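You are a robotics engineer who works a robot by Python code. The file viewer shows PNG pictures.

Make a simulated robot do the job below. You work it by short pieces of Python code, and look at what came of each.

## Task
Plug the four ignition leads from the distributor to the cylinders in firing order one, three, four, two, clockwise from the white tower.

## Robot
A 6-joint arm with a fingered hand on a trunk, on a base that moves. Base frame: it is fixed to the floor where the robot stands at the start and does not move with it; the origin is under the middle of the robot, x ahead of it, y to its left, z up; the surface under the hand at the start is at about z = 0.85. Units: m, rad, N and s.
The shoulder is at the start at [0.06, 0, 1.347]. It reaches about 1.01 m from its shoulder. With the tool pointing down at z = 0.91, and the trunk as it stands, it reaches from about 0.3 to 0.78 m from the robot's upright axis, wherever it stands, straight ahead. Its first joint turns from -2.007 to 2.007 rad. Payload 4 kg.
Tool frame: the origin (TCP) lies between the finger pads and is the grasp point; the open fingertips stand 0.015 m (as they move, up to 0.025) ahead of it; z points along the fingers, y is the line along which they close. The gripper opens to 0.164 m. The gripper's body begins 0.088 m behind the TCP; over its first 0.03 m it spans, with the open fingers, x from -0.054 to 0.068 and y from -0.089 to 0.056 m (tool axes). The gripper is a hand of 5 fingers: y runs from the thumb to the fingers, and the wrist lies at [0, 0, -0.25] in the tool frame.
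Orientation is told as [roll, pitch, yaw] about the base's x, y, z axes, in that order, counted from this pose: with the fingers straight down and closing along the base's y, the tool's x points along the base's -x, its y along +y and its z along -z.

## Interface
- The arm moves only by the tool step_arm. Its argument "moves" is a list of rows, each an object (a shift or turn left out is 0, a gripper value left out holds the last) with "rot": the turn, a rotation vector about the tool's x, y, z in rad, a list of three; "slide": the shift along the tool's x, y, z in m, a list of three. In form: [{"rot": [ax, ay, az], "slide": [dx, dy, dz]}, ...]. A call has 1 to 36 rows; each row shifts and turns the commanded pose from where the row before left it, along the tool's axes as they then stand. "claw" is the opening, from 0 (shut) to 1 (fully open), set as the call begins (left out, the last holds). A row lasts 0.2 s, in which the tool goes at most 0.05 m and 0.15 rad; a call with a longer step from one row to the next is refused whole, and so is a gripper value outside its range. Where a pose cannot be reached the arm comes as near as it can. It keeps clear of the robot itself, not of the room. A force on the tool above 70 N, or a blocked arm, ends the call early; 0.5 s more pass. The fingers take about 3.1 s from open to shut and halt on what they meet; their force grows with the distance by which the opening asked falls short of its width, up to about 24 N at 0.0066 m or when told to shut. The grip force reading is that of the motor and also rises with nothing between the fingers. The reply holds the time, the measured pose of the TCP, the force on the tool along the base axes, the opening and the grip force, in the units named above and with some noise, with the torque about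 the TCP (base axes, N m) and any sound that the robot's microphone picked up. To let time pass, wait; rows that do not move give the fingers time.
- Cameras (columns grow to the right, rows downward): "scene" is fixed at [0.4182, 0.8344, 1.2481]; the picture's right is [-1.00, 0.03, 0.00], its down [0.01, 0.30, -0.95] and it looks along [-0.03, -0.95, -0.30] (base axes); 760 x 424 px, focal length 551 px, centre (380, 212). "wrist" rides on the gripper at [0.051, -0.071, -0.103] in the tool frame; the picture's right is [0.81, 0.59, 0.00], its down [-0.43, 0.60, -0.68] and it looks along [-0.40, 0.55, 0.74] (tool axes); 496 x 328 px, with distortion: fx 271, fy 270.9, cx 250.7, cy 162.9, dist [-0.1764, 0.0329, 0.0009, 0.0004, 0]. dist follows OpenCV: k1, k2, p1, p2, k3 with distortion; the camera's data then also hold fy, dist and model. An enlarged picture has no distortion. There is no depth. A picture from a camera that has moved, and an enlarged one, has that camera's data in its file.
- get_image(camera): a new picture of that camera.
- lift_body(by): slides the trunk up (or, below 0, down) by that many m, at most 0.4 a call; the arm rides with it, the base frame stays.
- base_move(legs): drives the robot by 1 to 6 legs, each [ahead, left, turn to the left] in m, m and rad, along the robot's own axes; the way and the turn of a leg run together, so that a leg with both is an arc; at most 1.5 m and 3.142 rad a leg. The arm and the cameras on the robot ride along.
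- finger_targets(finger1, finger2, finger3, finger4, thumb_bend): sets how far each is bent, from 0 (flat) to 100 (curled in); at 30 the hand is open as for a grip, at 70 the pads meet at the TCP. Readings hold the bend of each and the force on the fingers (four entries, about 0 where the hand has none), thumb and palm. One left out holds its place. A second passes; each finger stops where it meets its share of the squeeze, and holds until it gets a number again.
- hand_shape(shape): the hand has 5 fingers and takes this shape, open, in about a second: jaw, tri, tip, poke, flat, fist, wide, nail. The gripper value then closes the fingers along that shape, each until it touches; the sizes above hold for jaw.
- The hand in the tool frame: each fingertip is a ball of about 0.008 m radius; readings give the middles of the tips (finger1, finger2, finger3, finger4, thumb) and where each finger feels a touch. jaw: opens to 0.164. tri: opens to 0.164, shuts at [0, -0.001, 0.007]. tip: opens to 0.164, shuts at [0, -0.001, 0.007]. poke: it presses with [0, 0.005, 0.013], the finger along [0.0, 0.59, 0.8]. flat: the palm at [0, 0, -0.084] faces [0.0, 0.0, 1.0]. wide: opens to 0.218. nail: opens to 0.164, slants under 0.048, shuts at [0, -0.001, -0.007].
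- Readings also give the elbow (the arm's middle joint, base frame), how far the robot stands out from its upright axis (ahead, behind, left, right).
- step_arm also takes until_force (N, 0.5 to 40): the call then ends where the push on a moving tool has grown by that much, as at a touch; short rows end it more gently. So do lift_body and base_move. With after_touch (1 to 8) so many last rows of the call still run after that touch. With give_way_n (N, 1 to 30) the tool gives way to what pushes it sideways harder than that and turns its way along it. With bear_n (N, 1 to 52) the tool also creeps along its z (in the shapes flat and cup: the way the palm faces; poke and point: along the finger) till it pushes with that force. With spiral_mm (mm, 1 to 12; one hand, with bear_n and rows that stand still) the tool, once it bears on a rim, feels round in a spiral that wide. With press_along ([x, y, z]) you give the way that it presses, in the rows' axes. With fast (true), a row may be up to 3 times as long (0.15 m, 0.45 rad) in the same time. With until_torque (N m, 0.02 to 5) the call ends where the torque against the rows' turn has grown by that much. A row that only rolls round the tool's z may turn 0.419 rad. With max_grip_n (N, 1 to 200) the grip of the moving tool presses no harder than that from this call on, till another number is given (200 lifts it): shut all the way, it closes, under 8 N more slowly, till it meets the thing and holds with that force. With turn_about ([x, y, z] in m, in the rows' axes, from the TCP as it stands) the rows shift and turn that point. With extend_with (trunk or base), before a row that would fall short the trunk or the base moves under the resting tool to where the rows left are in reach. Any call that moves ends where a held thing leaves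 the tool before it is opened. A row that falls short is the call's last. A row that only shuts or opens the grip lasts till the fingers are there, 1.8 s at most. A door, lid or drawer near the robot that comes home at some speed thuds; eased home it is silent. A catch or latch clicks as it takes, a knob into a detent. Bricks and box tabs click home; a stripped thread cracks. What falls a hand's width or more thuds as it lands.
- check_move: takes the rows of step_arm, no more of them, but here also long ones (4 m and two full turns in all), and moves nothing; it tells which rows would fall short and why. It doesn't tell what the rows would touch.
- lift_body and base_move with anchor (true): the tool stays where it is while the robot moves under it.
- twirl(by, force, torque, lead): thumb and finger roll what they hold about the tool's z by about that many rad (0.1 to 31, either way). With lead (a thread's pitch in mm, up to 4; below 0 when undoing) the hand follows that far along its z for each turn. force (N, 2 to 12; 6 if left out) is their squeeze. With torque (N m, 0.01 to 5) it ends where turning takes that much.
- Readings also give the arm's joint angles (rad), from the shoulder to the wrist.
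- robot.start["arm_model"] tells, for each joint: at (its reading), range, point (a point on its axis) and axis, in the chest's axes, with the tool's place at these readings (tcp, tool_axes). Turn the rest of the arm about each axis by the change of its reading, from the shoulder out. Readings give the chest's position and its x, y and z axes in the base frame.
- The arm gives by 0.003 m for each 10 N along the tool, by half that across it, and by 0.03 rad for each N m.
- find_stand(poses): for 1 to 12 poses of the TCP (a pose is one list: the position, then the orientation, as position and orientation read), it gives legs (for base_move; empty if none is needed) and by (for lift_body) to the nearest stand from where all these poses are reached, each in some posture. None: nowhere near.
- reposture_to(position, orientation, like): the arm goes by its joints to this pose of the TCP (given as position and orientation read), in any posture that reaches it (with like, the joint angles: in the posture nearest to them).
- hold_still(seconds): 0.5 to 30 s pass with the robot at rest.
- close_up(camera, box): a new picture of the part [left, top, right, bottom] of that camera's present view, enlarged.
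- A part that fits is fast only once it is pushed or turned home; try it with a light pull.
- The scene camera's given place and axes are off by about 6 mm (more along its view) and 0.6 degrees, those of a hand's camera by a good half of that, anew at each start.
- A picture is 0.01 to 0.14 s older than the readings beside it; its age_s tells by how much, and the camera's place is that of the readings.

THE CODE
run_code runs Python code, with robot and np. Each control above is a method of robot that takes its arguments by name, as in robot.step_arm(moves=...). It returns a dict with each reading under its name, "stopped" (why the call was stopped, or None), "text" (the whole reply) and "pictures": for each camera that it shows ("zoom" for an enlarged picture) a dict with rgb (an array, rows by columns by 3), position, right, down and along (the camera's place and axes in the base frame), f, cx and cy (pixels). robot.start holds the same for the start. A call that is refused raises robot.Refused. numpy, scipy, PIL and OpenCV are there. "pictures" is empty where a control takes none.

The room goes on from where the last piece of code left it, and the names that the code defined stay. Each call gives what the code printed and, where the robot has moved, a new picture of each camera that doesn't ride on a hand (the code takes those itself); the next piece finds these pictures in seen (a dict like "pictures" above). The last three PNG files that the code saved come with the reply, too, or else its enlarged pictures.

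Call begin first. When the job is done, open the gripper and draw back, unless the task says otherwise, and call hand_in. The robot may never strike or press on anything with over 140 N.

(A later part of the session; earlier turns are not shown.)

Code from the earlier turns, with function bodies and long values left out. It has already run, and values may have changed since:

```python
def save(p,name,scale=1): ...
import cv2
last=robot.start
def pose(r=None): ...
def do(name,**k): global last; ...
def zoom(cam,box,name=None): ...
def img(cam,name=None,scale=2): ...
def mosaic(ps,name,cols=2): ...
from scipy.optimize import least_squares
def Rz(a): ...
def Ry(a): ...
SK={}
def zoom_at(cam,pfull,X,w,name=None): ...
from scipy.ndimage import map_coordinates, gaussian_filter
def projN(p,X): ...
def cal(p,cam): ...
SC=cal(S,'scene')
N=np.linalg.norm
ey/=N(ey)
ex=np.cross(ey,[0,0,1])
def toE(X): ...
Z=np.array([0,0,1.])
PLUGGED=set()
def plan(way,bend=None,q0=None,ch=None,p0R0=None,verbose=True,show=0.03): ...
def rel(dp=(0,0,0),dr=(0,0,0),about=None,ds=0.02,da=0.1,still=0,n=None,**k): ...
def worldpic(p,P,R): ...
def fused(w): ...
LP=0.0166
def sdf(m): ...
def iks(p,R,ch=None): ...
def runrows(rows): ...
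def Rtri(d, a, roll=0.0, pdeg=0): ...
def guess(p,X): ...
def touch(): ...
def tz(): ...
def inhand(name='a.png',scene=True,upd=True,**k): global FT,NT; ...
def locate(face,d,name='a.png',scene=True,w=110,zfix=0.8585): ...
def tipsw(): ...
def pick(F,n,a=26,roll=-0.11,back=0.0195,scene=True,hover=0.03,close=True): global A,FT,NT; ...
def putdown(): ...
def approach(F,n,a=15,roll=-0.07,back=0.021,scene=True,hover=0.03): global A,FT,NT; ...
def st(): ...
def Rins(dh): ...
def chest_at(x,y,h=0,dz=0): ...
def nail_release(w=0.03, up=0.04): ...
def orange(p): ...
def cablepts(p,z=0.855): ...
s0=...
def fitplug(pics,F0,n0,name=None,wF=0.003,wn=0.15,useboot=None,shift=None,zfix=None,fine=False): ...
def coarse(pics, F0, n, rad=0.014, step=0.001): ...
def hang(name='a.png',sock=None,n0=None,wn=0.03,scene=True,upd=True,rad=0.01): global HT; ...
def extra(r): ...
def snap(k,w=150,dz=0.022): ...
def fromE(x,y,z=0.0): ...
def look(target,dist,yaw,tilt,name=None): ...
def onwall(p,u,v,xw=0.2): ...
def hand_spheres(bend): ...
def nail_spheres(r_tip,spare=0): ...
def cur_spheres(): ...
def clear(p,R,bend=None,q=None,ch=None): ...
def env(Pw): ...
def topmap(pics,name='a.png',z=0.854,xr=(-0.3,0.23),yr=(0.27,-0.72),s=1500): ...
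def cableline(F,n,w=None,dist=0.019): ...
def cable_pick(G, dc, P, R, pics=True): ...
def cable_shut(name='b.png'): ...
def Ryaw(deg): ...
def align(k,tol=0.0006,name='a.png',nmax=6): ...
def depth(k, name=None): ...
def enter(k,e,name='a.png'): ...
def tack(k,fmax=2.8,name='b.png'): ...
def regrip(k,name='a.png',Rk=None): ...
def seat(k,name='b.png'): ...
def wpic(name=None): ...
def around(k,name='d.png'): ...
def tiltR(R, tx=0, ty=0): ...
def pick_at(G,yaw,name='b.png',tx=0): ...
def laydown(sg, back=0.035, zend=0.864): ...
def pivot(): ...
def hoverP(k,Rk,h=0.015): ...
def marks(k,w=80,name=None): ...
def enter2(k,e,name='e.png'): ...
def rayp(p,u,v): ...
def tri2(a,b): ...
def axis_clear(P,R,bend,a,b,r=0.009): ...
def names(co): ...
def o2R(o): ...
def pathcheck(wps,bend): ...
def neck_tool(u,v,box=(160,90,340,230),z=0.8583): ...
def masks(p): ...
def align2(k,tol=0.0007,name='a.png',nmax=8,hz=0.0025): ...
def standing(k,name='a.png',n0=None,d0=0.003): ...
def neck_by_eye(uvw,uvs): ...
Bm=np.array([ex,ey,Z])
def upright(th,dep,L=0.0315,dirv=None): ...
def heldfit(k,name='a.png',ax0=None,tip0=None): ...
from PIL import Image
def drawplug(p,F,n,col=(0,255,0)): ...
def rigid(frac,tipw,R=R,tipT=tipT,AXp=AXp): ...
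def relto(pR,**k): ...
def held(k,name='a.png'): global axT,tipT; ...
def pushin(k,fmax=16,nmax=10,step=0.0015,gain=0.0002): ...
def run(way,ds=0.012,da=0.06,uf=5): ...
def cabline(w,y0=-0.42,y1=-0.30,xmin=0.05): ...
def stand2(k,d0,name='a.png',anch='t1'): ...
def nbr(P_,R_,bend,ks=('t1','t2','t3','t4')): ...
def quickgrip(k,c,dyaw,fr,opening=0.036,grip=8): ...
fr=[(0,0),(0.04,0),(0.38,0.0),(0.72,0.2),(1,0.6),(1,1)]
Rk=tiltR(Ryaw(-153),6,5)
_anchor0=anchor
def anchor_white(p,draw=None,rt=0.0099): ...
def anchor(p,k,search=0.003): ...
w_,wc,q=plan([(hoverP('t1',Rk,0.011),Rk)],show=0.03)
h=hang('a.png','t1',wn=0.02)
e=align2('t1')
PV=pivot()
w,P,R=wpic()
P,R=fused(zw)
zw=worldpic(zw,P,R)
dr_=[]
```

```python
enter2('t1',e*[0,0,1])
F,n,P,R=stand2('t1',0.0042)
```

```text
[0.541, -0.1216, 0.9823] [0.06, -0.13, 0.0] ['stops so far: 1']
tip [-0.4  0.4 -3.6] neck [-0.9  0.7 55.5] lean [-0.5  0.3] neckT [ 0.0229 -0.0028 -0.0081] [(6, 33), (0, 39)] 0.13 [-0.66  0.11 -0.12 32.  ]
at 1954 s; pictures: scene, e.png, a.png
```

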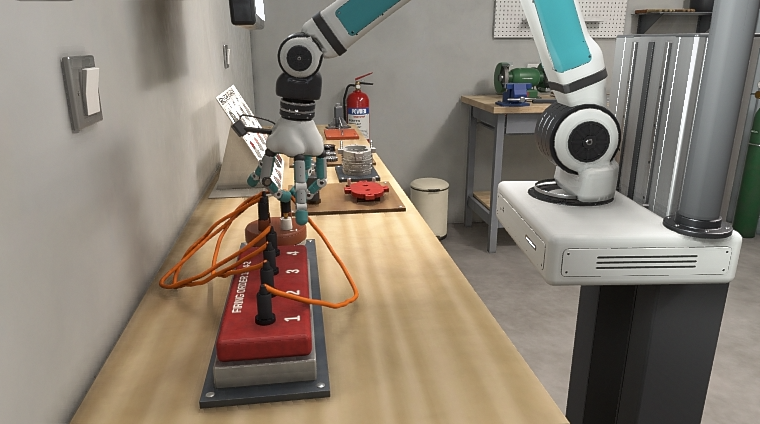

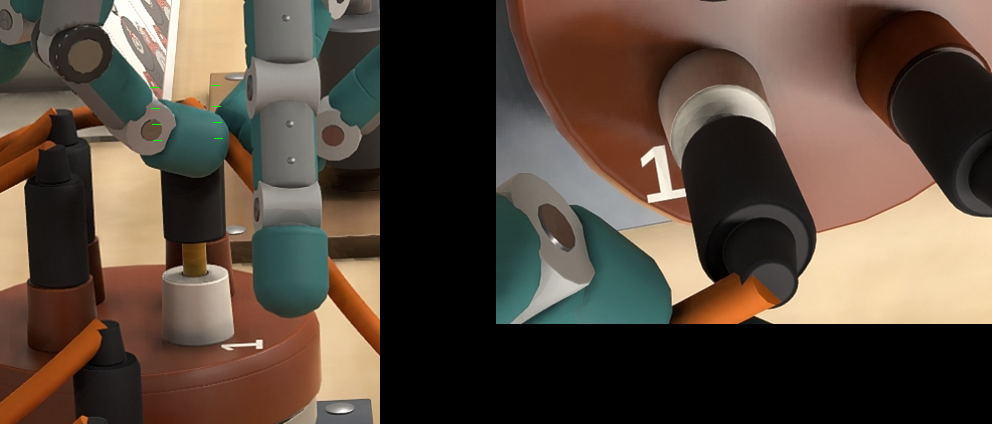

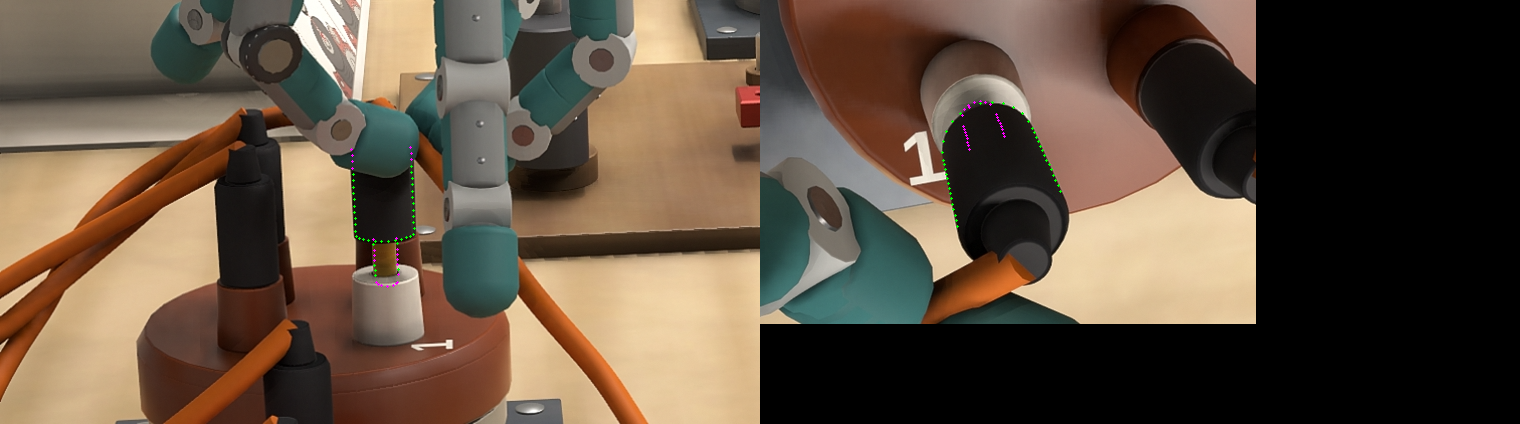

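```python
d=0.0036
for i in range(5):
    nk=(F-n*0.0425-SK['t1'])*[1,1,0]; corr_=-nk*0.5 if N(nk)>0.0012 else nk*0
    r0=rel(corr_-Z*0.0016,ds=0.0005,still=2); r=do('hold_still',seconds=0.5); print(last['position'],r['mean force'],r['finger forces'])
    F,n,P,R=stand2('t1',d+0.0005); d=SK['t1'][2]-(F+n*LP)[2]
    if r['mean force'][2]>1.7 or max(r['finger forces'])>0.6 or (R.T@(F-n*0.0425-P))[2]<-0.013: break
```

```text
[0.5411, -0.1237, 0.9819] [0.29, 0.05, 0.5] [0.0, 0.1, 0.1, 0.0, 0.0, 0.0]
tip [-0.5  0.5 -3.9] neck [-1.   0.6 55.2] lean [-0.5  0.1] neckT [ 0.0224 -0.0031 -0.0093] [(5, 32), (0, 38)] 0.106 [-0.1  -0.22 -0.04 33.  ]
[0.541, -0.1236, 0.9801] [-0.1, -0.01, 0.81] [0.0, 0.0, 0.0, 0.0, 0.0, 0.1]
tip [-0.6  0.4 -3.9] neck [-0.6  1.2 55.2] lean [0.  0.7] neckT [ 0.0225 -0.0029 -0.0102] [(6, 30), (0, 38)] 0.126 [-0.75 -0.28 -0.06 32.  ]
[0.5423, -0.1229, 0.9783] [0.02, 0.19, 1.36] [0.0, 0.0, 0.0, 0.1, 0.0, 0.1]
tip [-0.7  0.5 -4. ] neck [-0.   1.2 55.1] lean [0.6 0.7] neckT [ 0.021  -0.0024 -0.0111] [(5, 21), (0, 38)] 0.117 [-0.35 -1.01 -0.13 32.  ]
[0.5418, -0.1242, 0.9763] [0.06, -0.35, 2.06] [0.0, 0.1, 0.1, 0.0, 0.0, 0.1]
tip [-0.7  0.6 -4.3] neck [ 0.3  1.8 54.8] lean [1.  1.2] neckT [ 0.0208 -0.0049 -0.0133] [(5, 18), (0, 38)] 0.12 [ 0.52 -0.16  0.12 27.  ]
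at 1961 s; pictures: scene, a.png
```

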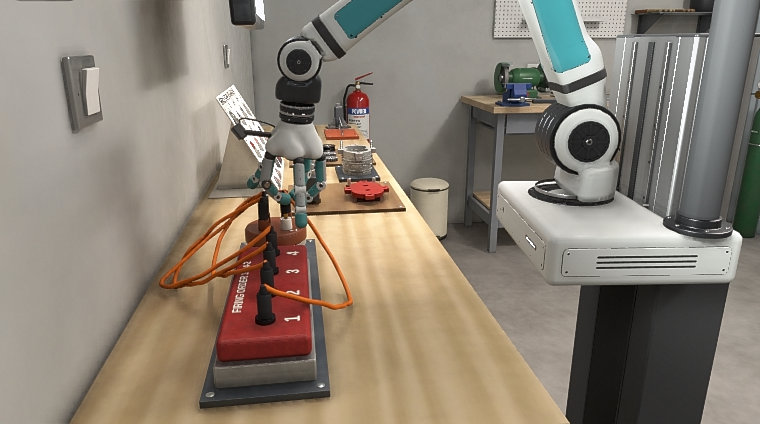

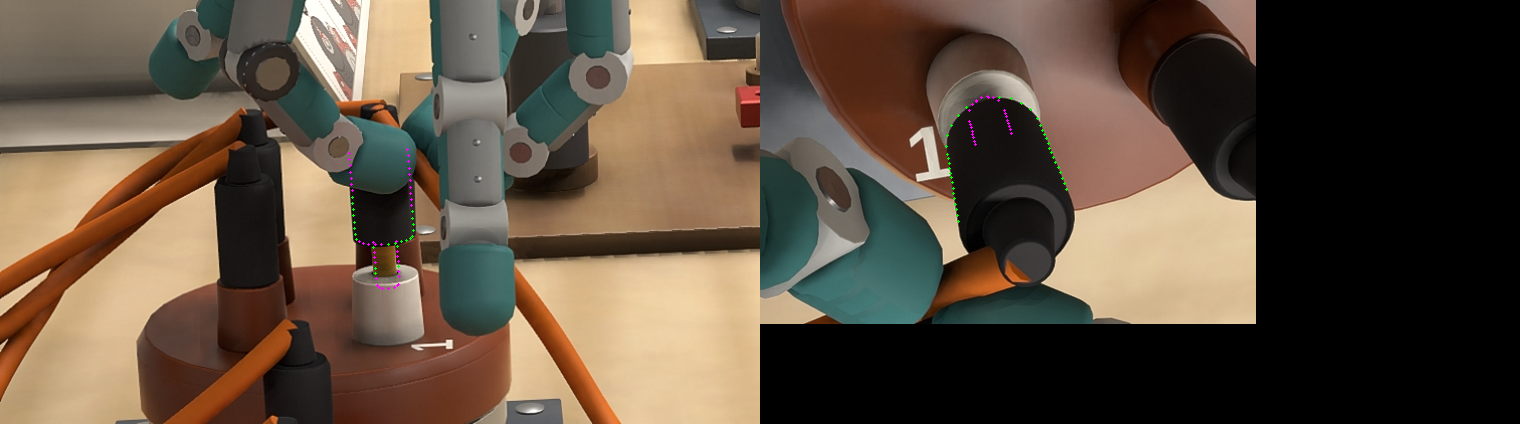

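```python
P,R=fused(img('wrist'))
TIP=SK['t1']-Z*0.0046; AXp=(-n+Z)/N(-n+Z); B0=TIP+AXp*LP; B1_=B0+AXp*0.032
u=R[:,0]; print('yaw',np.degrees(np.arctan2(-(u@ex),u@ey)),'tilt',np.degrees(Bm@(-R[:,2]))[:2])
for hg in(0.025,0.027):
  c=TIP+AXp*(LP+hg)
  for dy in(-2,0,2,4):
    R2=Rz(np.radians(dy))@R; Pg=c-R2@np.array([0,-0.001,-0.0075])
    print(hg,dy,'open',nbr(Pg,R2,(0.0245,0)),'end',nbr(Pg-Z*0.012,R2,(0.0155,25)))
c=TIP+AXp*(LP+0.026); Pg=c-R@np.array([0,-0.001,-0.0075]); dlt=Pg-P; print(np.round(Bm@dlt*1e3,1))
pathcheck([(P+dlt*[a,a,b],R) for a,b in fr],(0.0245,0))
```

```text
yaw -152.94873445343774 tilt [-6.3631  5.068 ]
0.025 -2 open {'t2': (4.7, 'f2.2'), 't3': (3.7, 'f5.2'), 't4': (36.5, 'f1.1')} end {'t2': (2.8, 'f2.2'), 't3': (0.3, 'f5.2'), 't4': (12.5, 'f1.1')}
0.025 0 open {'t2': (3.7, 'f2.2'), 't3': (4.5, 'f5.2'), 't4': (36.4, 'f1.1')} end {'t2': (1.5, 'f2.2'), 't3': (1.5, 'f5.2'), 't4': (12.4, 'f1.1')}
0.025 2 open {'t2': (2.8, 'f2.2'), 't3': (5.4, 'f5.2'), 't4': (36.5, 'f1.1')} end {'t2': (0.2, 'f2.2'), 't3': (2.8, 'f5.2'), 't4': (12.5, 'f1.1')}
0.025 4 open {'t2': (1.9, 'f2.2'), 't3': (6.3, 'f5.2'), 't4': (36.6, 'f2.tip')} end {'t2': (-1.1, 'f2.2'), 't3': (4.0, 'f5.2'), 't4': (12.8, 'f1.1')}
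0.027 -2 open {'t2': (5.8, 'f2.2'), 't3': (4.6, 'f5.2'), 't4': (37.8, 'f5.tip')} end {'t2': (2.7, 'f2.2'), 't3': (0.3, 'f5.2'), 't4': (13.7, 'f1.1')}
0.027 0 open {'t2': (4.9, 'f2.2'), 't3': (5.8, 'f5.2'), 't4': (37.8, 'f1.1')} end {'t2': (1.5, 'f2.2'), 't3': (1.6, 'f5.2'), 't4': (13.6, 'f1.1')}
0.027 2 open {'t2': (4.1, 'f2.2'), 't3': (6.6, 'f5.2'), 't4': (37.7, 'f2.tip')} end {'t2': (0.2, 'f2.2'), 't3': (2.8, 'f5.2'), 't4': (13.7, 'f1.1')}
0.027 4 open {'t2': (3.1, 'f2.2'), 't3': (7.5, 'f5.2'), 't4': (36.9, 'f2.tip')} end {'t2': (-1.1, 'f2.2'), 't3': (4.0, 'f5.2'), 't4': (14.0, 'f1.1')}
[ 12.2 -17.4  -8.1]
[-0.032  -0.2308  0.9767] {'f2': 0.0067, 'f3': 0.0241, 'f5': 0.0114} {}
[-0.0318 -0.2312  0.9767] {'f2': 0.0066, 'f3': 0.0237, 'f5': 0.0111} {}
[-0.0297 -0.2341  0.9767] {'f2': 0.0055, 'f3': 0.0205, 'f5': 0.0091} {}
[-0.0276 -0.2371  0.9767] {'f2': 0.0049, 'f3': 0.0174, 'f5': 0.0075} {}
[-0.0255 -0.24    0.9759] {'f2': 0.0048, 'f3': 0.0144, 'f5': 0.0062} {}
[-0.0234 -0.243   0.9751] {'f2': 0.0054, 'f3': 0.0115, 'f5': 0.0054} {}
[-0.0217 -0.2454  0.9735] {'f2': 0.0062, 'f3': 0.0092, 'f5': 0.0052} {'plug_t2': (0.0079, 'f2.2')}
[-0.02   -0.2479  0.9719] {'f2': 0.0074, 'f3': 0.0071, 'f5': 0.0054} {'plug_t3': (0.0053, 'f5.2'), 'plug_t2': (0.0053, 'f2.2')}
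[-0.02   -0.2479  0.9702] {'f2': 0.0073, 'f3': 0.0071, 'f5': 0.0054} {'plug_t3': (0.0053, 'f5.2'), 'plug_t2': (0.0047, 'f2.2')}
[-0.02   -0.2479  0.9686] {'f2': 0.0073, 'f3': 0.0071, 'f5': 0.0054} {'plug_t3': (0.0045, 'f5.2'), 'plug_t2': (0.0037, 'f2.2')}
at 1961 s; pictures: none, as the robot has not moved
```

```python
c=TIP+AXp*(LP+0.025)
fr=[(0,0),(0.04,0),(0.40,0.15),(0.76,0.5),(1,1)]
ok=quickgrip('t1',c,0,fr,opening=0.034); st()
mosaic([zoom('wrist',[170,70,320,200]),zoom_at('scene',SC,SK['t1']+Z*0.025,126)],'b.png',2)
```

```text
1961.2 1963.1 1964.4 [0.1, 3.2, 3.5, 0.0, 5.4, 0.1] 0.0112 ['stops so far: 1']
F [-0.36, -0.44, -0.2] bend [19.0, 72.0, 72.0, 17.0, 61.0] ff [0.0, 4.8, 5.4, 0.0, 8.0, 0.0] tips [[0.0079, 0.0111, -0.0071], [-0.0091, 0.0123, -0.006], [-0.0003, -0.0135, -0.0073]]
['touch: [-, [0.0052, 0.0072, -0.0072], [-0.0052, 0.0074, -0.003], -, [-0.0009, -0.0093, -0.0066]]']
at 1965 s; pictures: scene, b.png
```

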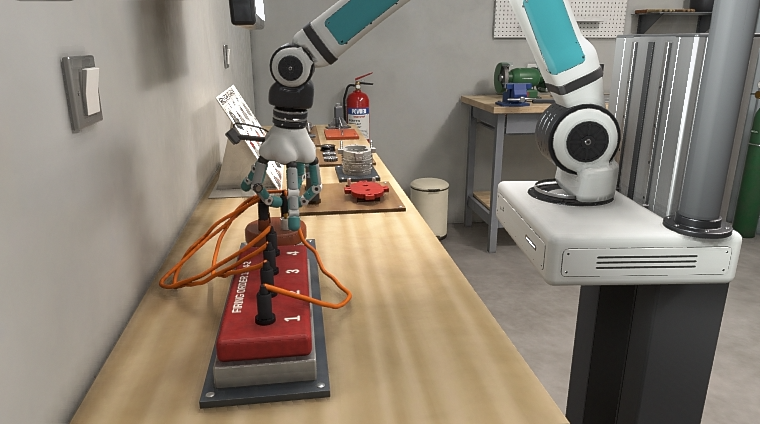

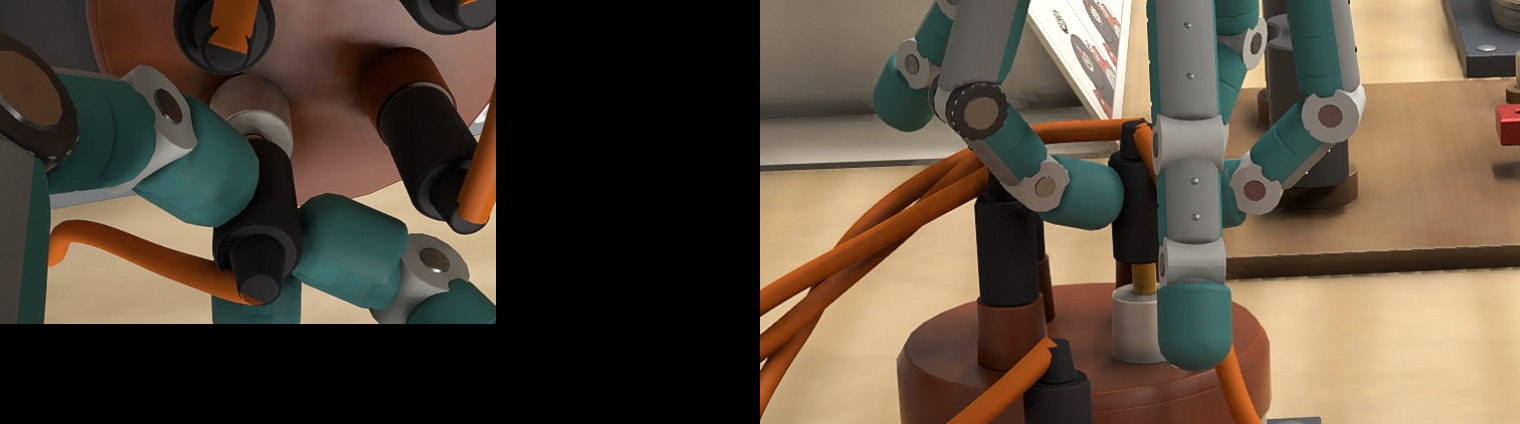

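```python
rel(-ex*0.0008,ds=0.0005,still=2); st()
P,R=fused(img('wrist')); tipT=R.T@(SK['t1']-Z*0.005-P)
sn=pushin('t1',fmax=3.5,nmax=3)
r=do('step_arm',moves=[{}]*3,claw=0,max_grip_n=20); st()
sn=pushin('t1',fmax=18,nmax=13); print(sn); touch()
mosaic([zoom('wrist',[170,70,320,200]),zoom_at('scene',SC,SK['t1']+Z*0.025,126)],'b.png',2)
```

```text
F [-0.23, 0.05, 0.28] bend [27.0, 72.0, 72.0, 26.0, 61.0] ff [0.1, 5.1, 4.7, 0.0, 8.3, 0.0] tips [[0.0083, 0.0117, -0.0066], [-0.0087, 0.0116, -0.0074], [-0.0003, -0.0135, -0.0073]]
['touch: [-, [0.0053, 0.0065, -0.0067], [-0.0047, 0.0081, -0.005], -, [-0.0013, -0.0087, -0.0065]]']
[ 0.5 -0.7 -6.2] [-0.2, 0.56, 1.46] [0.0, 5.3, 5.5, 0.0, 8.9, 0.1] []
[ 0.8 -0.5 -6.6] [-0.34, 0.36, 2.16] [0.0, 5.4, 5.7, 0.0, 9.1, 0.0] []
[ 0.6 -0.4 -8. ] [-1.14, -0.14, 3.73] [0.1, 5.7, 7.0, 0.1, 9.4, 0.0] []
F [-1.59, 0.85, 3.42] bend [26.0, 73.0, 72.0, 26.0, 62.0] ff [0.0, 10.8, 13.0, 0.0, 18.3, 0.0] tips [[0.0093, 0.011, -0.008], [-0.0081, 0.0113, -0.0067], [-0.0001, -0.013, -0.0073]]
['touch: [-, [0.0048, 0.0065, -0.0056], [-0.004, 0.0078, -0.0013], -, [-0.0013, -0.0082, -0.006]]']
[ -0.5  -0.5 -10.2] [0.14, 0.68, 2.54] [0.0, 11.3, 11.6, 0.0, 19.1, 0.0] []
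[ -0.6  -0.4 -11.3] [-0.22, 0.8, 3.95] [0.0, 11.5, 11.7, 0.0, 19.5, 0.0] []
[ -0.5  -1.4 -12.1] [-0.14, -0.27, 4.72] [0.1, 11.9, 12.1, 0.0, 19.6, 0.0] []
[ -0.4  -1.5 -12.4] [-0.29, -0.1, 7.19] [0.0, 12.4, 12.6, 0.0, 19.9, 0.1] []
[ -0.4  -1.3 -12.6] [-1.08, -1.47, 8.25] [0.1, 13.1, 12.7, 0.0, 19.9, 0.1] []
[  0.9  -0.1 -13.4] [-0.63, -0.66, 11.34] [0.1, 13.9, 13.9, 0.0, 21.8, 0.1] []
[  0.3  -0.8 -14.1] [-0.98, 0.04, 13.03] [0.0, 14.1, 14.6, 0.0, 22.7, 0.0] []
[ -0.4   0.7 -14.3] [0.54, -1.33, 15.72] [0.0, 15.0, 14.2, 0.0, 23.7, 0.0] []
[  0.6  -1.  -15.8] [0.2, 0.3, 16.2] [0.1, 14.7, 14.7, 0.1, 24.6, 0.0] []
[  0.4  -0.6 -17.7] [0.98, -1.71, 15.43] [0.0, 15.3, 14.1, 0.0, 23.8, 0.0] []
[ -0.3   0.8 -19.5] [-0.63, -0.07, 14.02] [0.0, 14.5, 14.8, 0.0, 23.4, 0.1] ['heard: snap']
True
['touch: [-, [0.0051, 0.0073, -0.0049], [-0.0039, 0.0078, -0.0014], -, [-0.0018, -0.0077, -0.0051]]']
at 1991 s; pictures: scene, b.png
```

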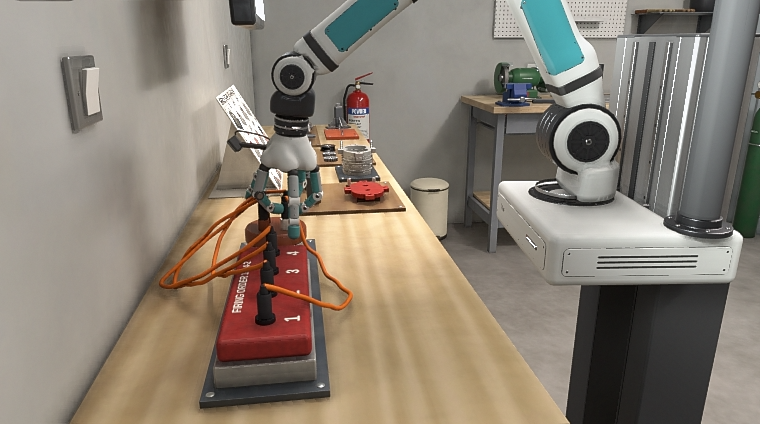

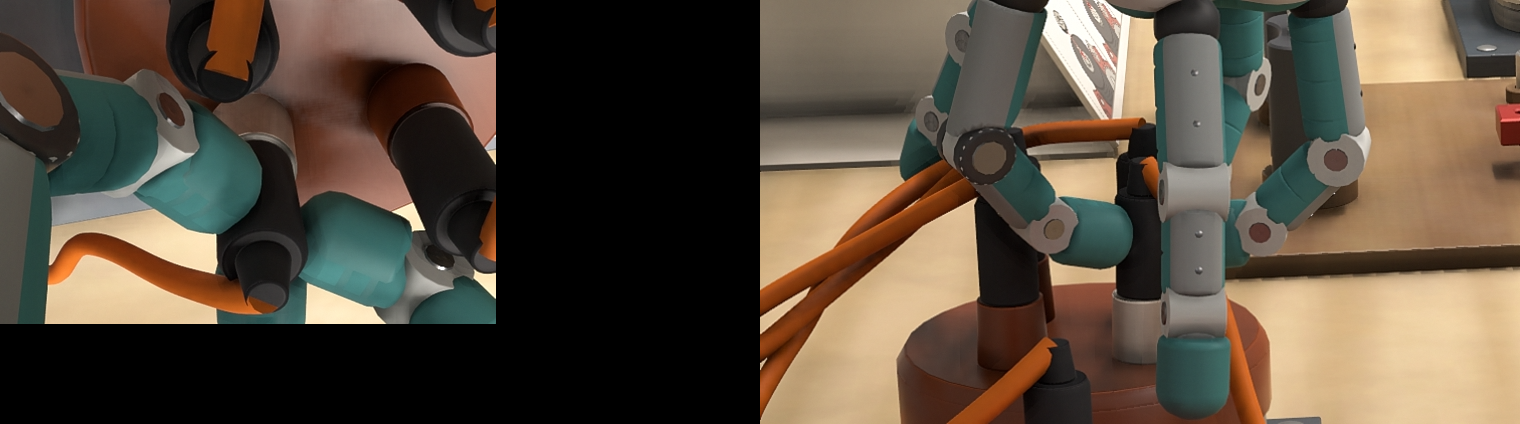

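```python
r0=rel(-Z*0.001,ds=0.0006,still=2); r=do('hold_still',seconds=0.5); print(r['mean force'])
PLUGGED.add('t1')
for i in range(14):
    r0=rel(Z*(0.002 if r['mean force'][2]>4 else 0.001),ds=0.001,still=2); r=do('hold_still',seconds=0.5); print(last['position'],r['mean force'],[l for l in extra(r0) if 'heard' in l])
    if r['mean force'][2]<-1.8: break
p1=zoom_at('scene',SC,SK['t1']+Z*0.025,126)
r0=rel(-Z*0.0015,ds=0.001,still=2); r=do('hold_still',seconds=0.5); print(r['mean force'])
r=do('step_arm',moves=[{}]*3,claw=0.024/0.164); st()
mosaic([p1,zoom_at('scene',SC,SK['t1']+Z*0.025,126)],'b.png',2)
P,R=fused(img('wrist')); print(nbr(P,R,(0.02,0)))
way=[(P+Z*0.012,R),(P+Z*0.045,R),(fromE(-0.06,-0.225,1.06),R)]
w_,wc,q=plan(way,show=0.03)
```

```text
[0.38, 0.03, 16.91]
[0.5559, -0.1389, 0.9517] [-1.23, -1.83, 12.64] []
[0.5559, -0.1389, 0.9518] [-0.89, 0.13, 8.38] []
[0.556, -0.139, 0.952] [-0.23, 0.51, 4.55] []
[0.5557, -0.14, 0.9521] [0.04, -2.09, -0.19] []
[0.5557, -0.1403, 0.9525] [-0.09, 0.6, -0.2] []
[0.5548, -0.1411, 0.9529] [-0.08, 1.27, -0.49] []
[0.5556, -0.14, 0.9531] [1.91, 0.76, -2.86] []
[-0.51, 0.64, -1.09]
F [0.3, -0.07, 0.16] bend [0.0, 70.0, 70.0, 0.0, 58.0] ff [0.1, 0.0, 0.0, 0.1, 0.1, 0.0] tips [[0.011, 0.0167, -0.0071], [-0.0118, 0.0163, -0.0072], [-0.0001, -0.0199, -0.0083]]
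[]
{'t1': (1.3, 'f5.tip'), 't2': (2.2, 'f2.2'), 't3': (2.2, 'f5.2'), 't4': (26.1, 'f1.1')}
[ 0.555 -0.14   0.966] q [ 0.06  0.28  1.93 -0.09  0.81  2.55] margin 0.45 err 0.0 min|q6| 0.81 {'plug_c4': (0.0271, 'f4.tip'), 't1': (0.0254, 'f3.tip'), 'plug_t1': (0.0021, 'f5.tip'), 'plug_t3': (0.0045, 'f5.2'), 'plug_t4': (0.0273, 'f1.1'), 't2': (0.0296, 'f2.tip'), 'plug_t2': (0.0038, 'f2.2')}
[ 0.555 -0.14   0.999] q [ 0.06  0.24  1.9  -0.08  0.88  2.54] margin 0.46 err 0.0 min|q6| 0.84 {'plug_t1': (0.0053, 'f5.tip'), 'plug_t3': (0.0063, 'f5.2'), 'plug_t2': (0.0062, 'f2.2')}
[ 0.513 -0.122  1.06 ] q [ 0.03  0.06  1.96 -0.08  1.    2.57] margin 0.37 err 0.0 min|q6| 0.91 {'plug_t1': (0.0233, 'f5.tip')}
at 2006 s; pictures: scene, b.png
```

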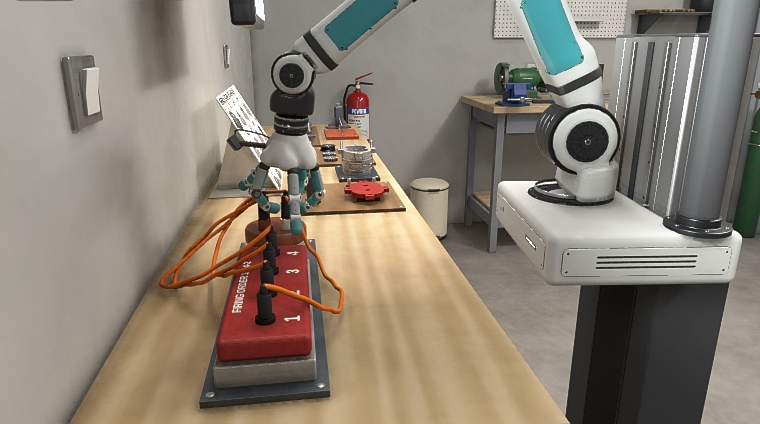

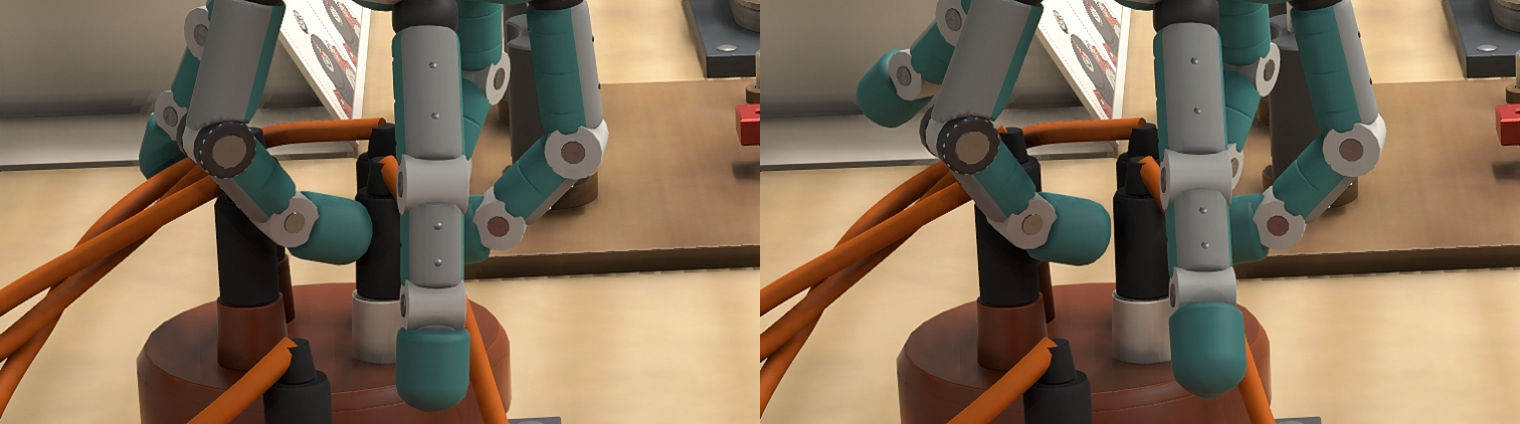

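```python
ok=run(way[:2],ds=0.003,uf=3); st()
if ok: ok=run(way[2:],ds=0.008,uf=4)
do('hold_still',seconds=2.0)
w,P,R=wpic('a.png'); zoom('scene',[150,170,390,340],'c.png'); Image.fromarray(marks('t1')).save('b.png')
```

```text
F [0.25, -0.55, 0.2] bend [0.0, 70.0, 70.0, 0.0, 58.0] ff [0.0, 0.1, 0.1, 0.0, 0.0, 0.0] tips [[0.011, 0.0167, -0.0071], [-0.0118, 0.0163, -0.0072], [-0.0001, -0.0199, -0.0083]]
[]
at 2016 s; pictures: scene, a.png, c.png, b.png
```

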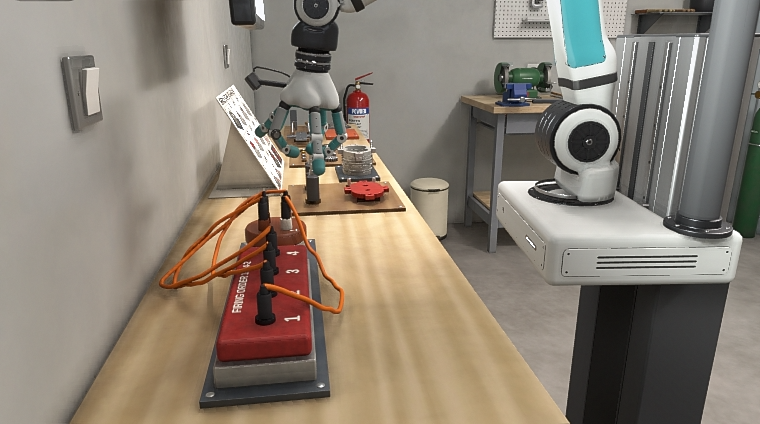

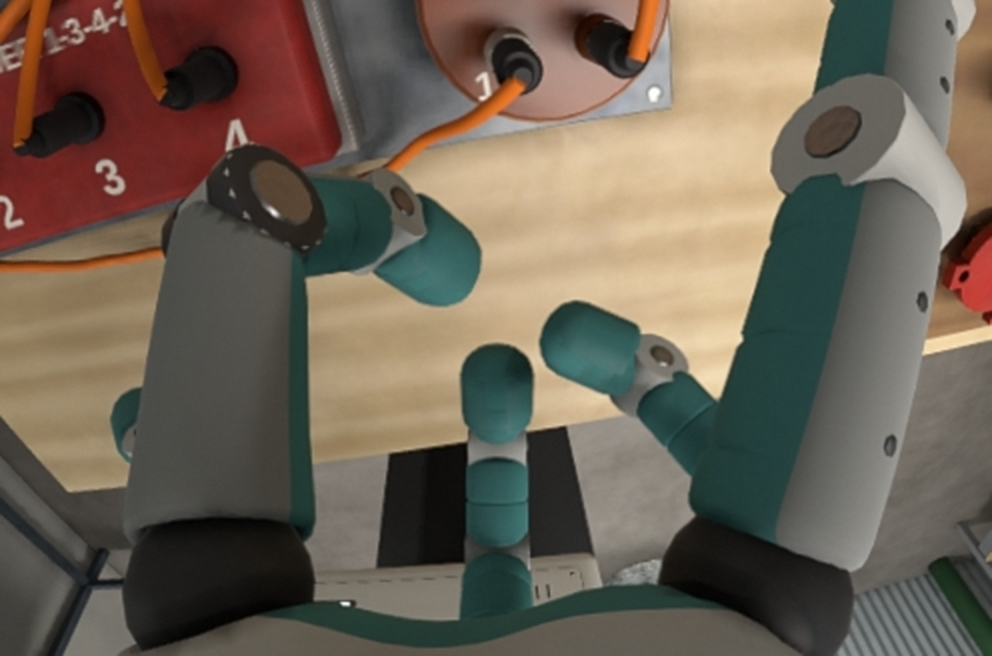

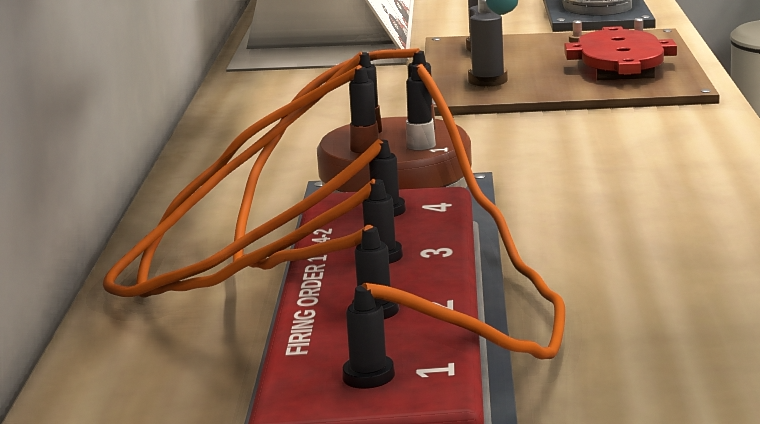

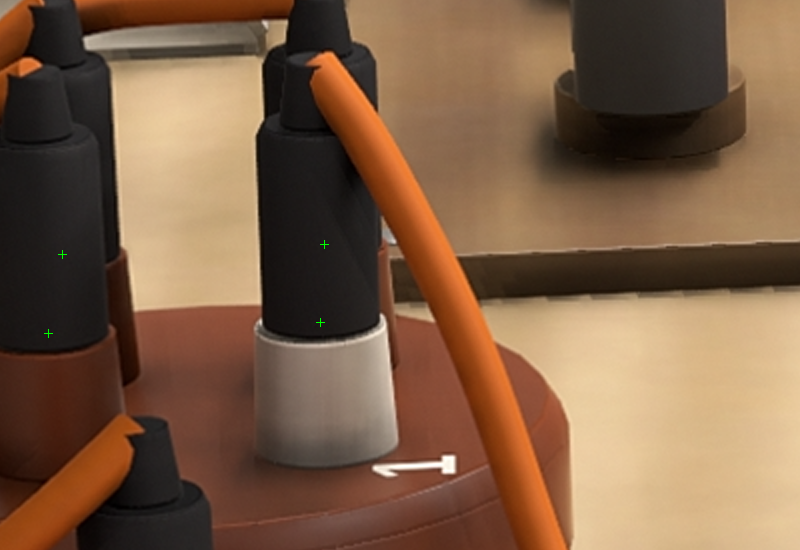

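```python
way=[(fromE(-0.12,-0.16,1.08),Ryaw(-140)),(fromE(-0.12,-0.14,1.08),Ryaw(-50)),(fromE(-0.12,-0.14,1.08),Ryaw(36))]
w_,wc,q=plan(way,show=0.05); assert wc>0.03 and w_>0.05
ok=run(way,ds=0.015,da=0.12,uf=6)
r=do('hand_shape',shape='jaw'); print(r['bend'],r['gripper_width'])
views=[(fromE(0.04,-0.20,1.07),tiltR(Ryaw(36),8,5)),(fromE(0.04,-0.10,1.07),tiltR(Ryaw(36),8,0)),(fromE(0.03,0.0,1.07),tiltR(Ryaw(36),8,0))]
w_,wc,q=plan([(fromE(-0.03,-0.15,1.08),tiltR(Ryaw(36),5,3))]+views,show=0.05)
w,P,R=wpic('a.png')
```

```text
[ 0.446 -0.065  1.08 ] q [-0.07 -0.06  2.03  0.    1.17  2.4 ] margin 0.24 err 0.0 min|q6| 1.04 {}
[ 0.444 -0.045  1.08 ] q [-0.12 -0.06  2.03  0.    1.17  0.88] margin 0.24 err 0.0 min|q6| 1.17 {}
[ 0.444 -0.045  1.08 ] q [-0.12 -0.06  2.03  0.    1.17 -0.62] margin 0.24 err 0.0 min|q6| 1.17 {}
[30.0, 31.0, 31.0, 30.0, 32.0] 0.1566
[ 0.535 -0.045  1.08 ] q [-0.13  0.13  1.83 -0.06  1.1  -0.59] margin 0.27 err 0.0 min|q6| 1.1 {}
[ 0.61  -0.087  1.07 ] q [-0.05  0.29  1.64 -0.09  1.06 -0.66] margin 0.32 err 0.0 min|q6| 1.06 {}
[0.599 0.013 1.07 ] q [-0.2   0.29  1.64 -0.01  1.07 -0.54] margin 0.34 err 0.0 min|q6| 1.07 {}
[0.578 0.111 1.07 ] q [-0.38  0.31  1.61 -0.04  1.08 -0.34] margin 0.33 err 0.0 min|q6| 1.07 {}
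at 2028 s; pictures: scene, a.png
```

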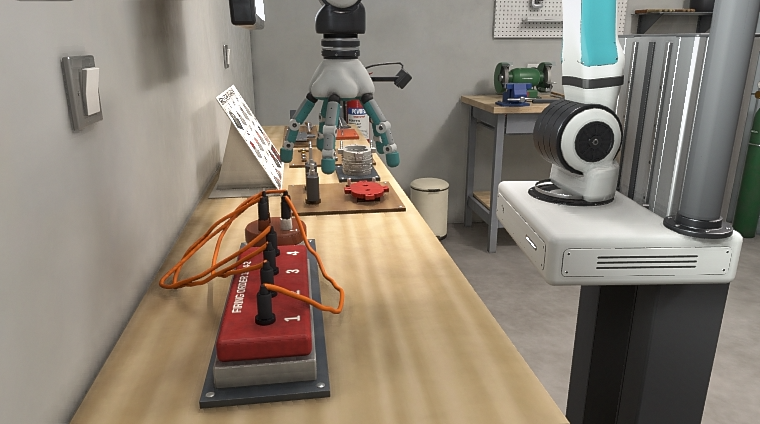

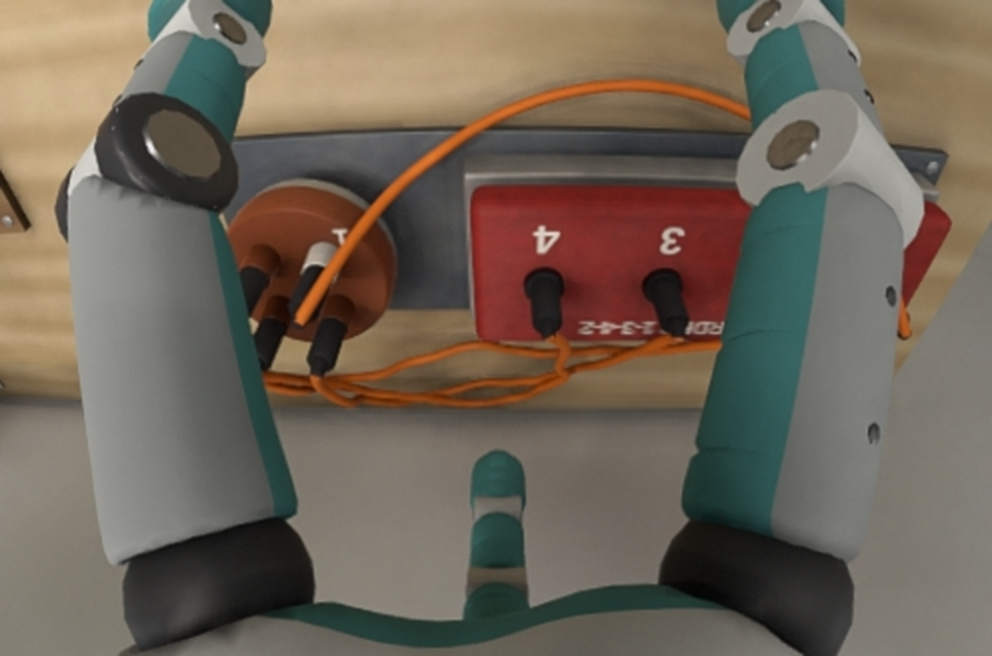

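```python
views=[(fromE(-0.03,-0.15,1.08),tiltR(Ryaw(36),5,3)),(fromE(0.07,-0.19,1.06),tiltR(Ryaw(36),2,5))]
w_,wc,q=plan(views,show=0.06); assert wc>0.02 and w_>0.05
ok=run(views,ds=0.012,da=0.08,uf=6); do('hold_still',seconds=0.7)
w,P,R=wpic('a.png'); zoom('wrist',[115,10,375,182],'b.png')
```

```text
[ 0.535 -0.045  1.08 ] q [-0.13  0.13  1.83 -0.06  1.1  -0.59] margin 0.27 err 0.0 min|q6| 1.1 {}
[ 0.638 -0.073  1.06 ] q [-0.07  0.45  1.43 -0.09  1.22 -0.64] margin 0.2 err 0.0 min|q6| 1.12 {'wall': (0.0458, 'f3.2'), 'plug_t1': (0.0563, 'f5.tip'), 'plug_t3': (0.0558, 'f5.tip')}
at 2037 s; pictures: scene, a.png, b.png
```

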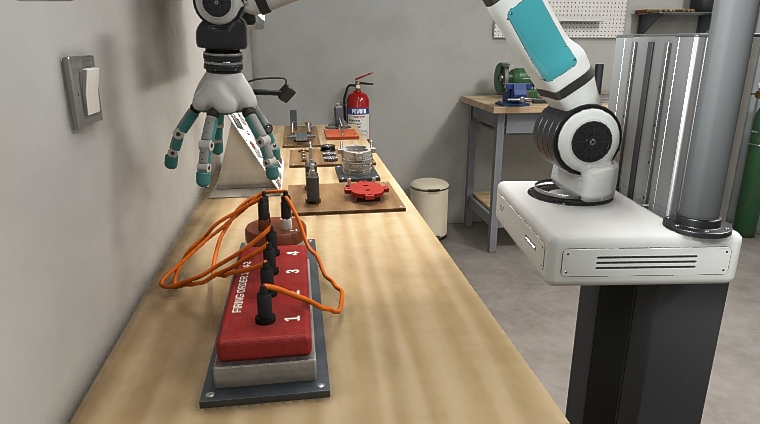

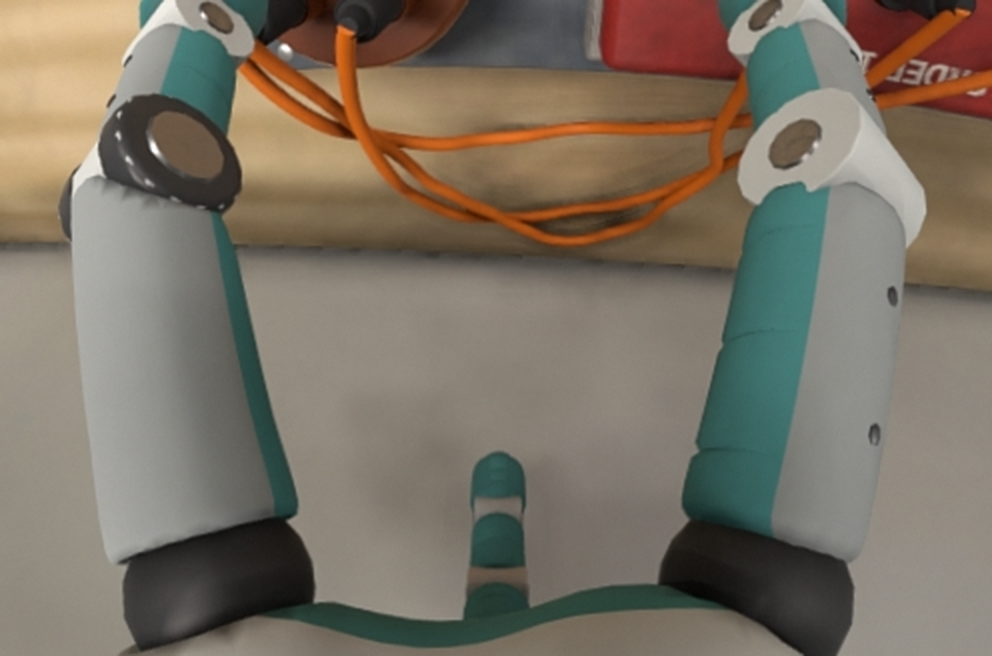

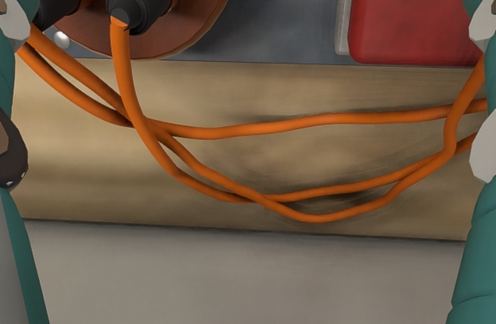

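```python
v1=[(fromE(0.01,-0.075,1.07),tiltR(Ryaw(36),4,0))]
w_,wc,q=plan(v1,show=0.06); assert wc>0.02 and w_>0.05
ok=run(v1,ds=0.012,da=0.08,uf=6); do('hold_still',seconds=0.7)
pa=img('wrist'); za=zoom('wrist',[115,0,375,172])
v2=[(fromE(-0.02,-0.2,1.075),tiltR(Ryaw(36),10,4)),(fromE(-0.02,-0.265,1.07),tiltR(Ryaw(36),14,5))]
w_,wc,q=plan(v2,show=0.06); assert wc>0.02 and w_>0.05
ok=run(v2,ds=0.012,da=0.08,uf=6); do('hold_still',seconds=0.7)
pb=img('wrist'); zb=zoom('wrist',[135,0,365,152])
save(za,'a.png',2); save(zb,'b.png',2)
mosaic([zoom_at('scene',SC,SK['c2']+Z*0.02,150),zoom_at('scene',SC,SK['c4']+Z*0.03,126)],'c.png',2)
```

```text
[0.566 0.034 1.07 ] q [-0.24  0.26  1.68 -0.01  1.13 -0.49] margin 0.22 err 0.0 min|q6| 1.13 {'wall': (0.0548, 'f3.2'), 'plug_c4': (0.0591, 'f1.tip'), 'plug_t1': (0.0573, 'f5.tip')}
[ 0.55  -0.093  1.075] q [-0.02  0.1   1.88 -0.06  0.99 -0.69] margin 0.3 err 0.0 min|q6| 0.99 {}
[ 0.557 -0.158  1.07 ] q [ 0.11  0.09  1.91 -0.04  0.88 -0.83] margin 0.4 err 0.0 min|q6| 0.88 {'lamp1': (0.0456, 'wrist')}
at 2053 s; pictures: scene, a.png, b.png, c.png
```

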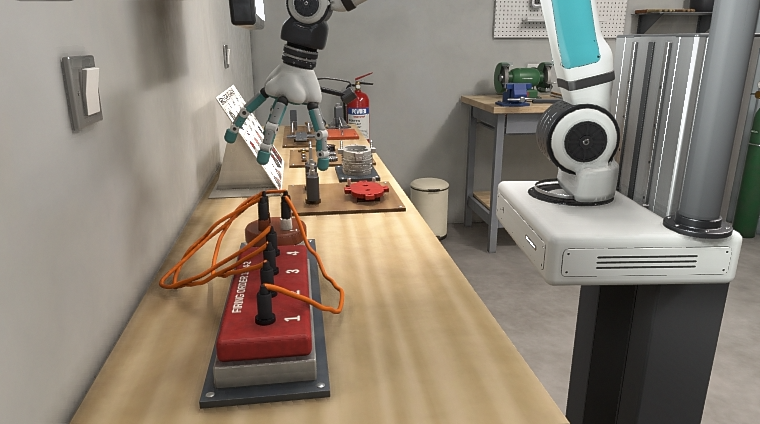

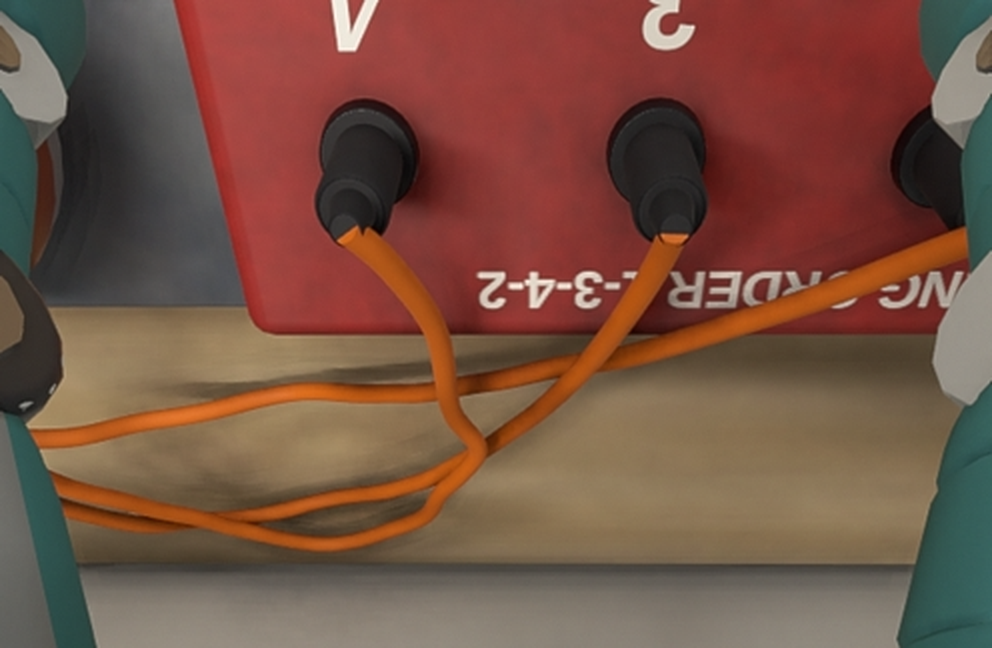

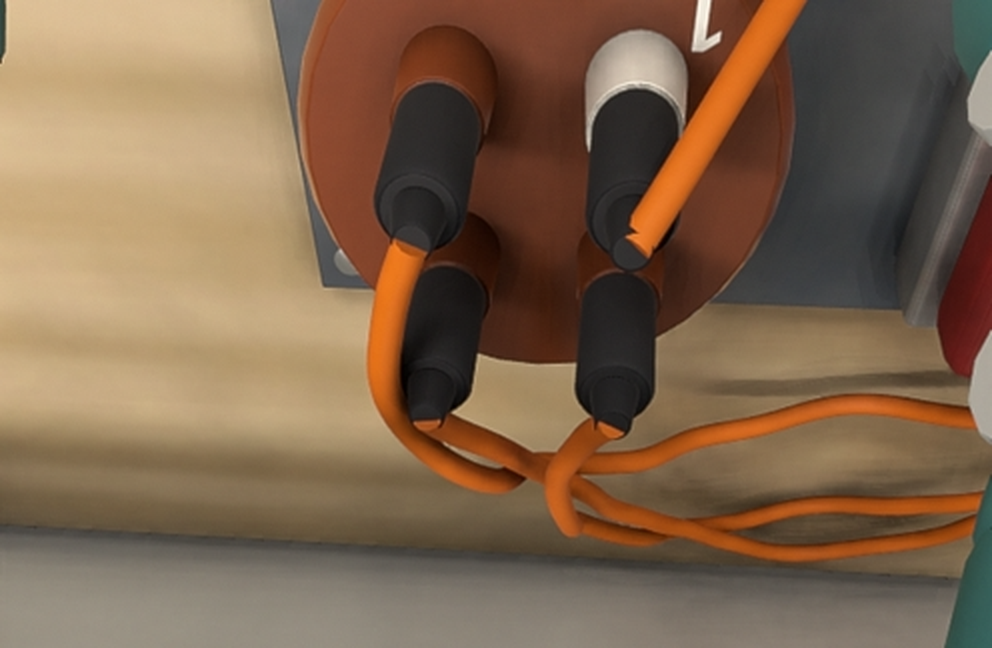

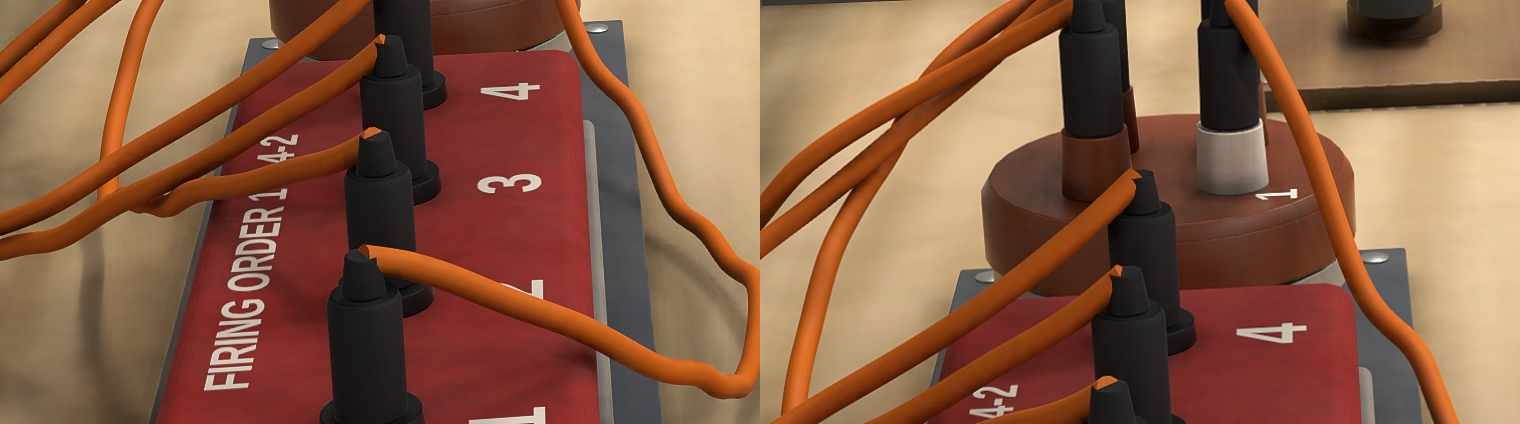

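```python
v=[(fromE(-0.10,-0.20,1.10),tiltR(Ryaw(36),10,2)),(fromE(-0.16,-0.12,1.12),tiltR(Ryaw(36),8,0))]
w_,wc,q=plan(v,show=0.06); assert wc>0.03 and w_>0.05
ok=run(v,ds=0.012,da=0.08,uf=6)
r=do('step_arm',moves=[{}]*3,claw=1.0); r=do('hold_still',seconds=10); print(r['mean force'],r['gripper_width'],extra(r),toE(pose()[0]))
ims=[]
for X,ks in((SK['t1']+Z*0.025+ex*0.02,('t1','t2','t3','t4')),(SK['c3']+Z*0.035,('c2','c3','c4')),(SK['c1']+Z*0.025,('c1','c2'))):
    p=cal(zoom_at('scene',SC,X,126),'scene'); im=np.ascontiguousarray(np.asarray(p['rgb']).astype(np.uint8))
    for k in ks:
        for sg in(-1,1):
            for hh,r0_ in((0.0425,0.005),(0.032,0.010)):
                a=projN(p,SK[k]+Z*hh+ex*sg*r0_); b=projN(p,SK[k]+Z*hh+ex*sg*(r0_+0.003)); cv2.line(im,tuple(np.round(a).astype(int).tolist()),tuple(np.round(b).astype(int).tolist()),(0,255,0),1)
    ims.append(cv2.resize(im[:,230:530],None,fx=1.6,fy=1.6,interpolation=cv2.INTER_CUBIC))
Image.fromarray(np.concatenate(ims,1)).save('a.png')
s0=robot.start['pictures']['scene']['rgb']; s1=img('scene')['rgb']
Image.fromarray(np.concatenate([np.asarray(s0).astype(np.uint8),np.asarray(s1).astype(np.uint8)],1)).save('b.png')
```

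```text
[ 0.471 -0.102  1.1  ] q [ 0.02 -0.13  2.07 -0.01  1.03 -0.75] margin 0.18 err 0.0 min|q6| 0.91 {}
[ 0.402 -0.029  1.12 ] q [-0.18 -0.31  2.17 -0.01  1.14 -0.56] margin 0.01 err 0.0 min|q6| 1.05 {}
Traceback (most recent call last):
  File "code294", line 2, in <module>
    w_,wc,q=plan(v,show=0.06); assert wc>0.03 and w_>0.05
                                      ^^^^^^^^^^^^^^^^^^^
AssertionError
at 2053 s; pictures: none, as the robot has not moved
```

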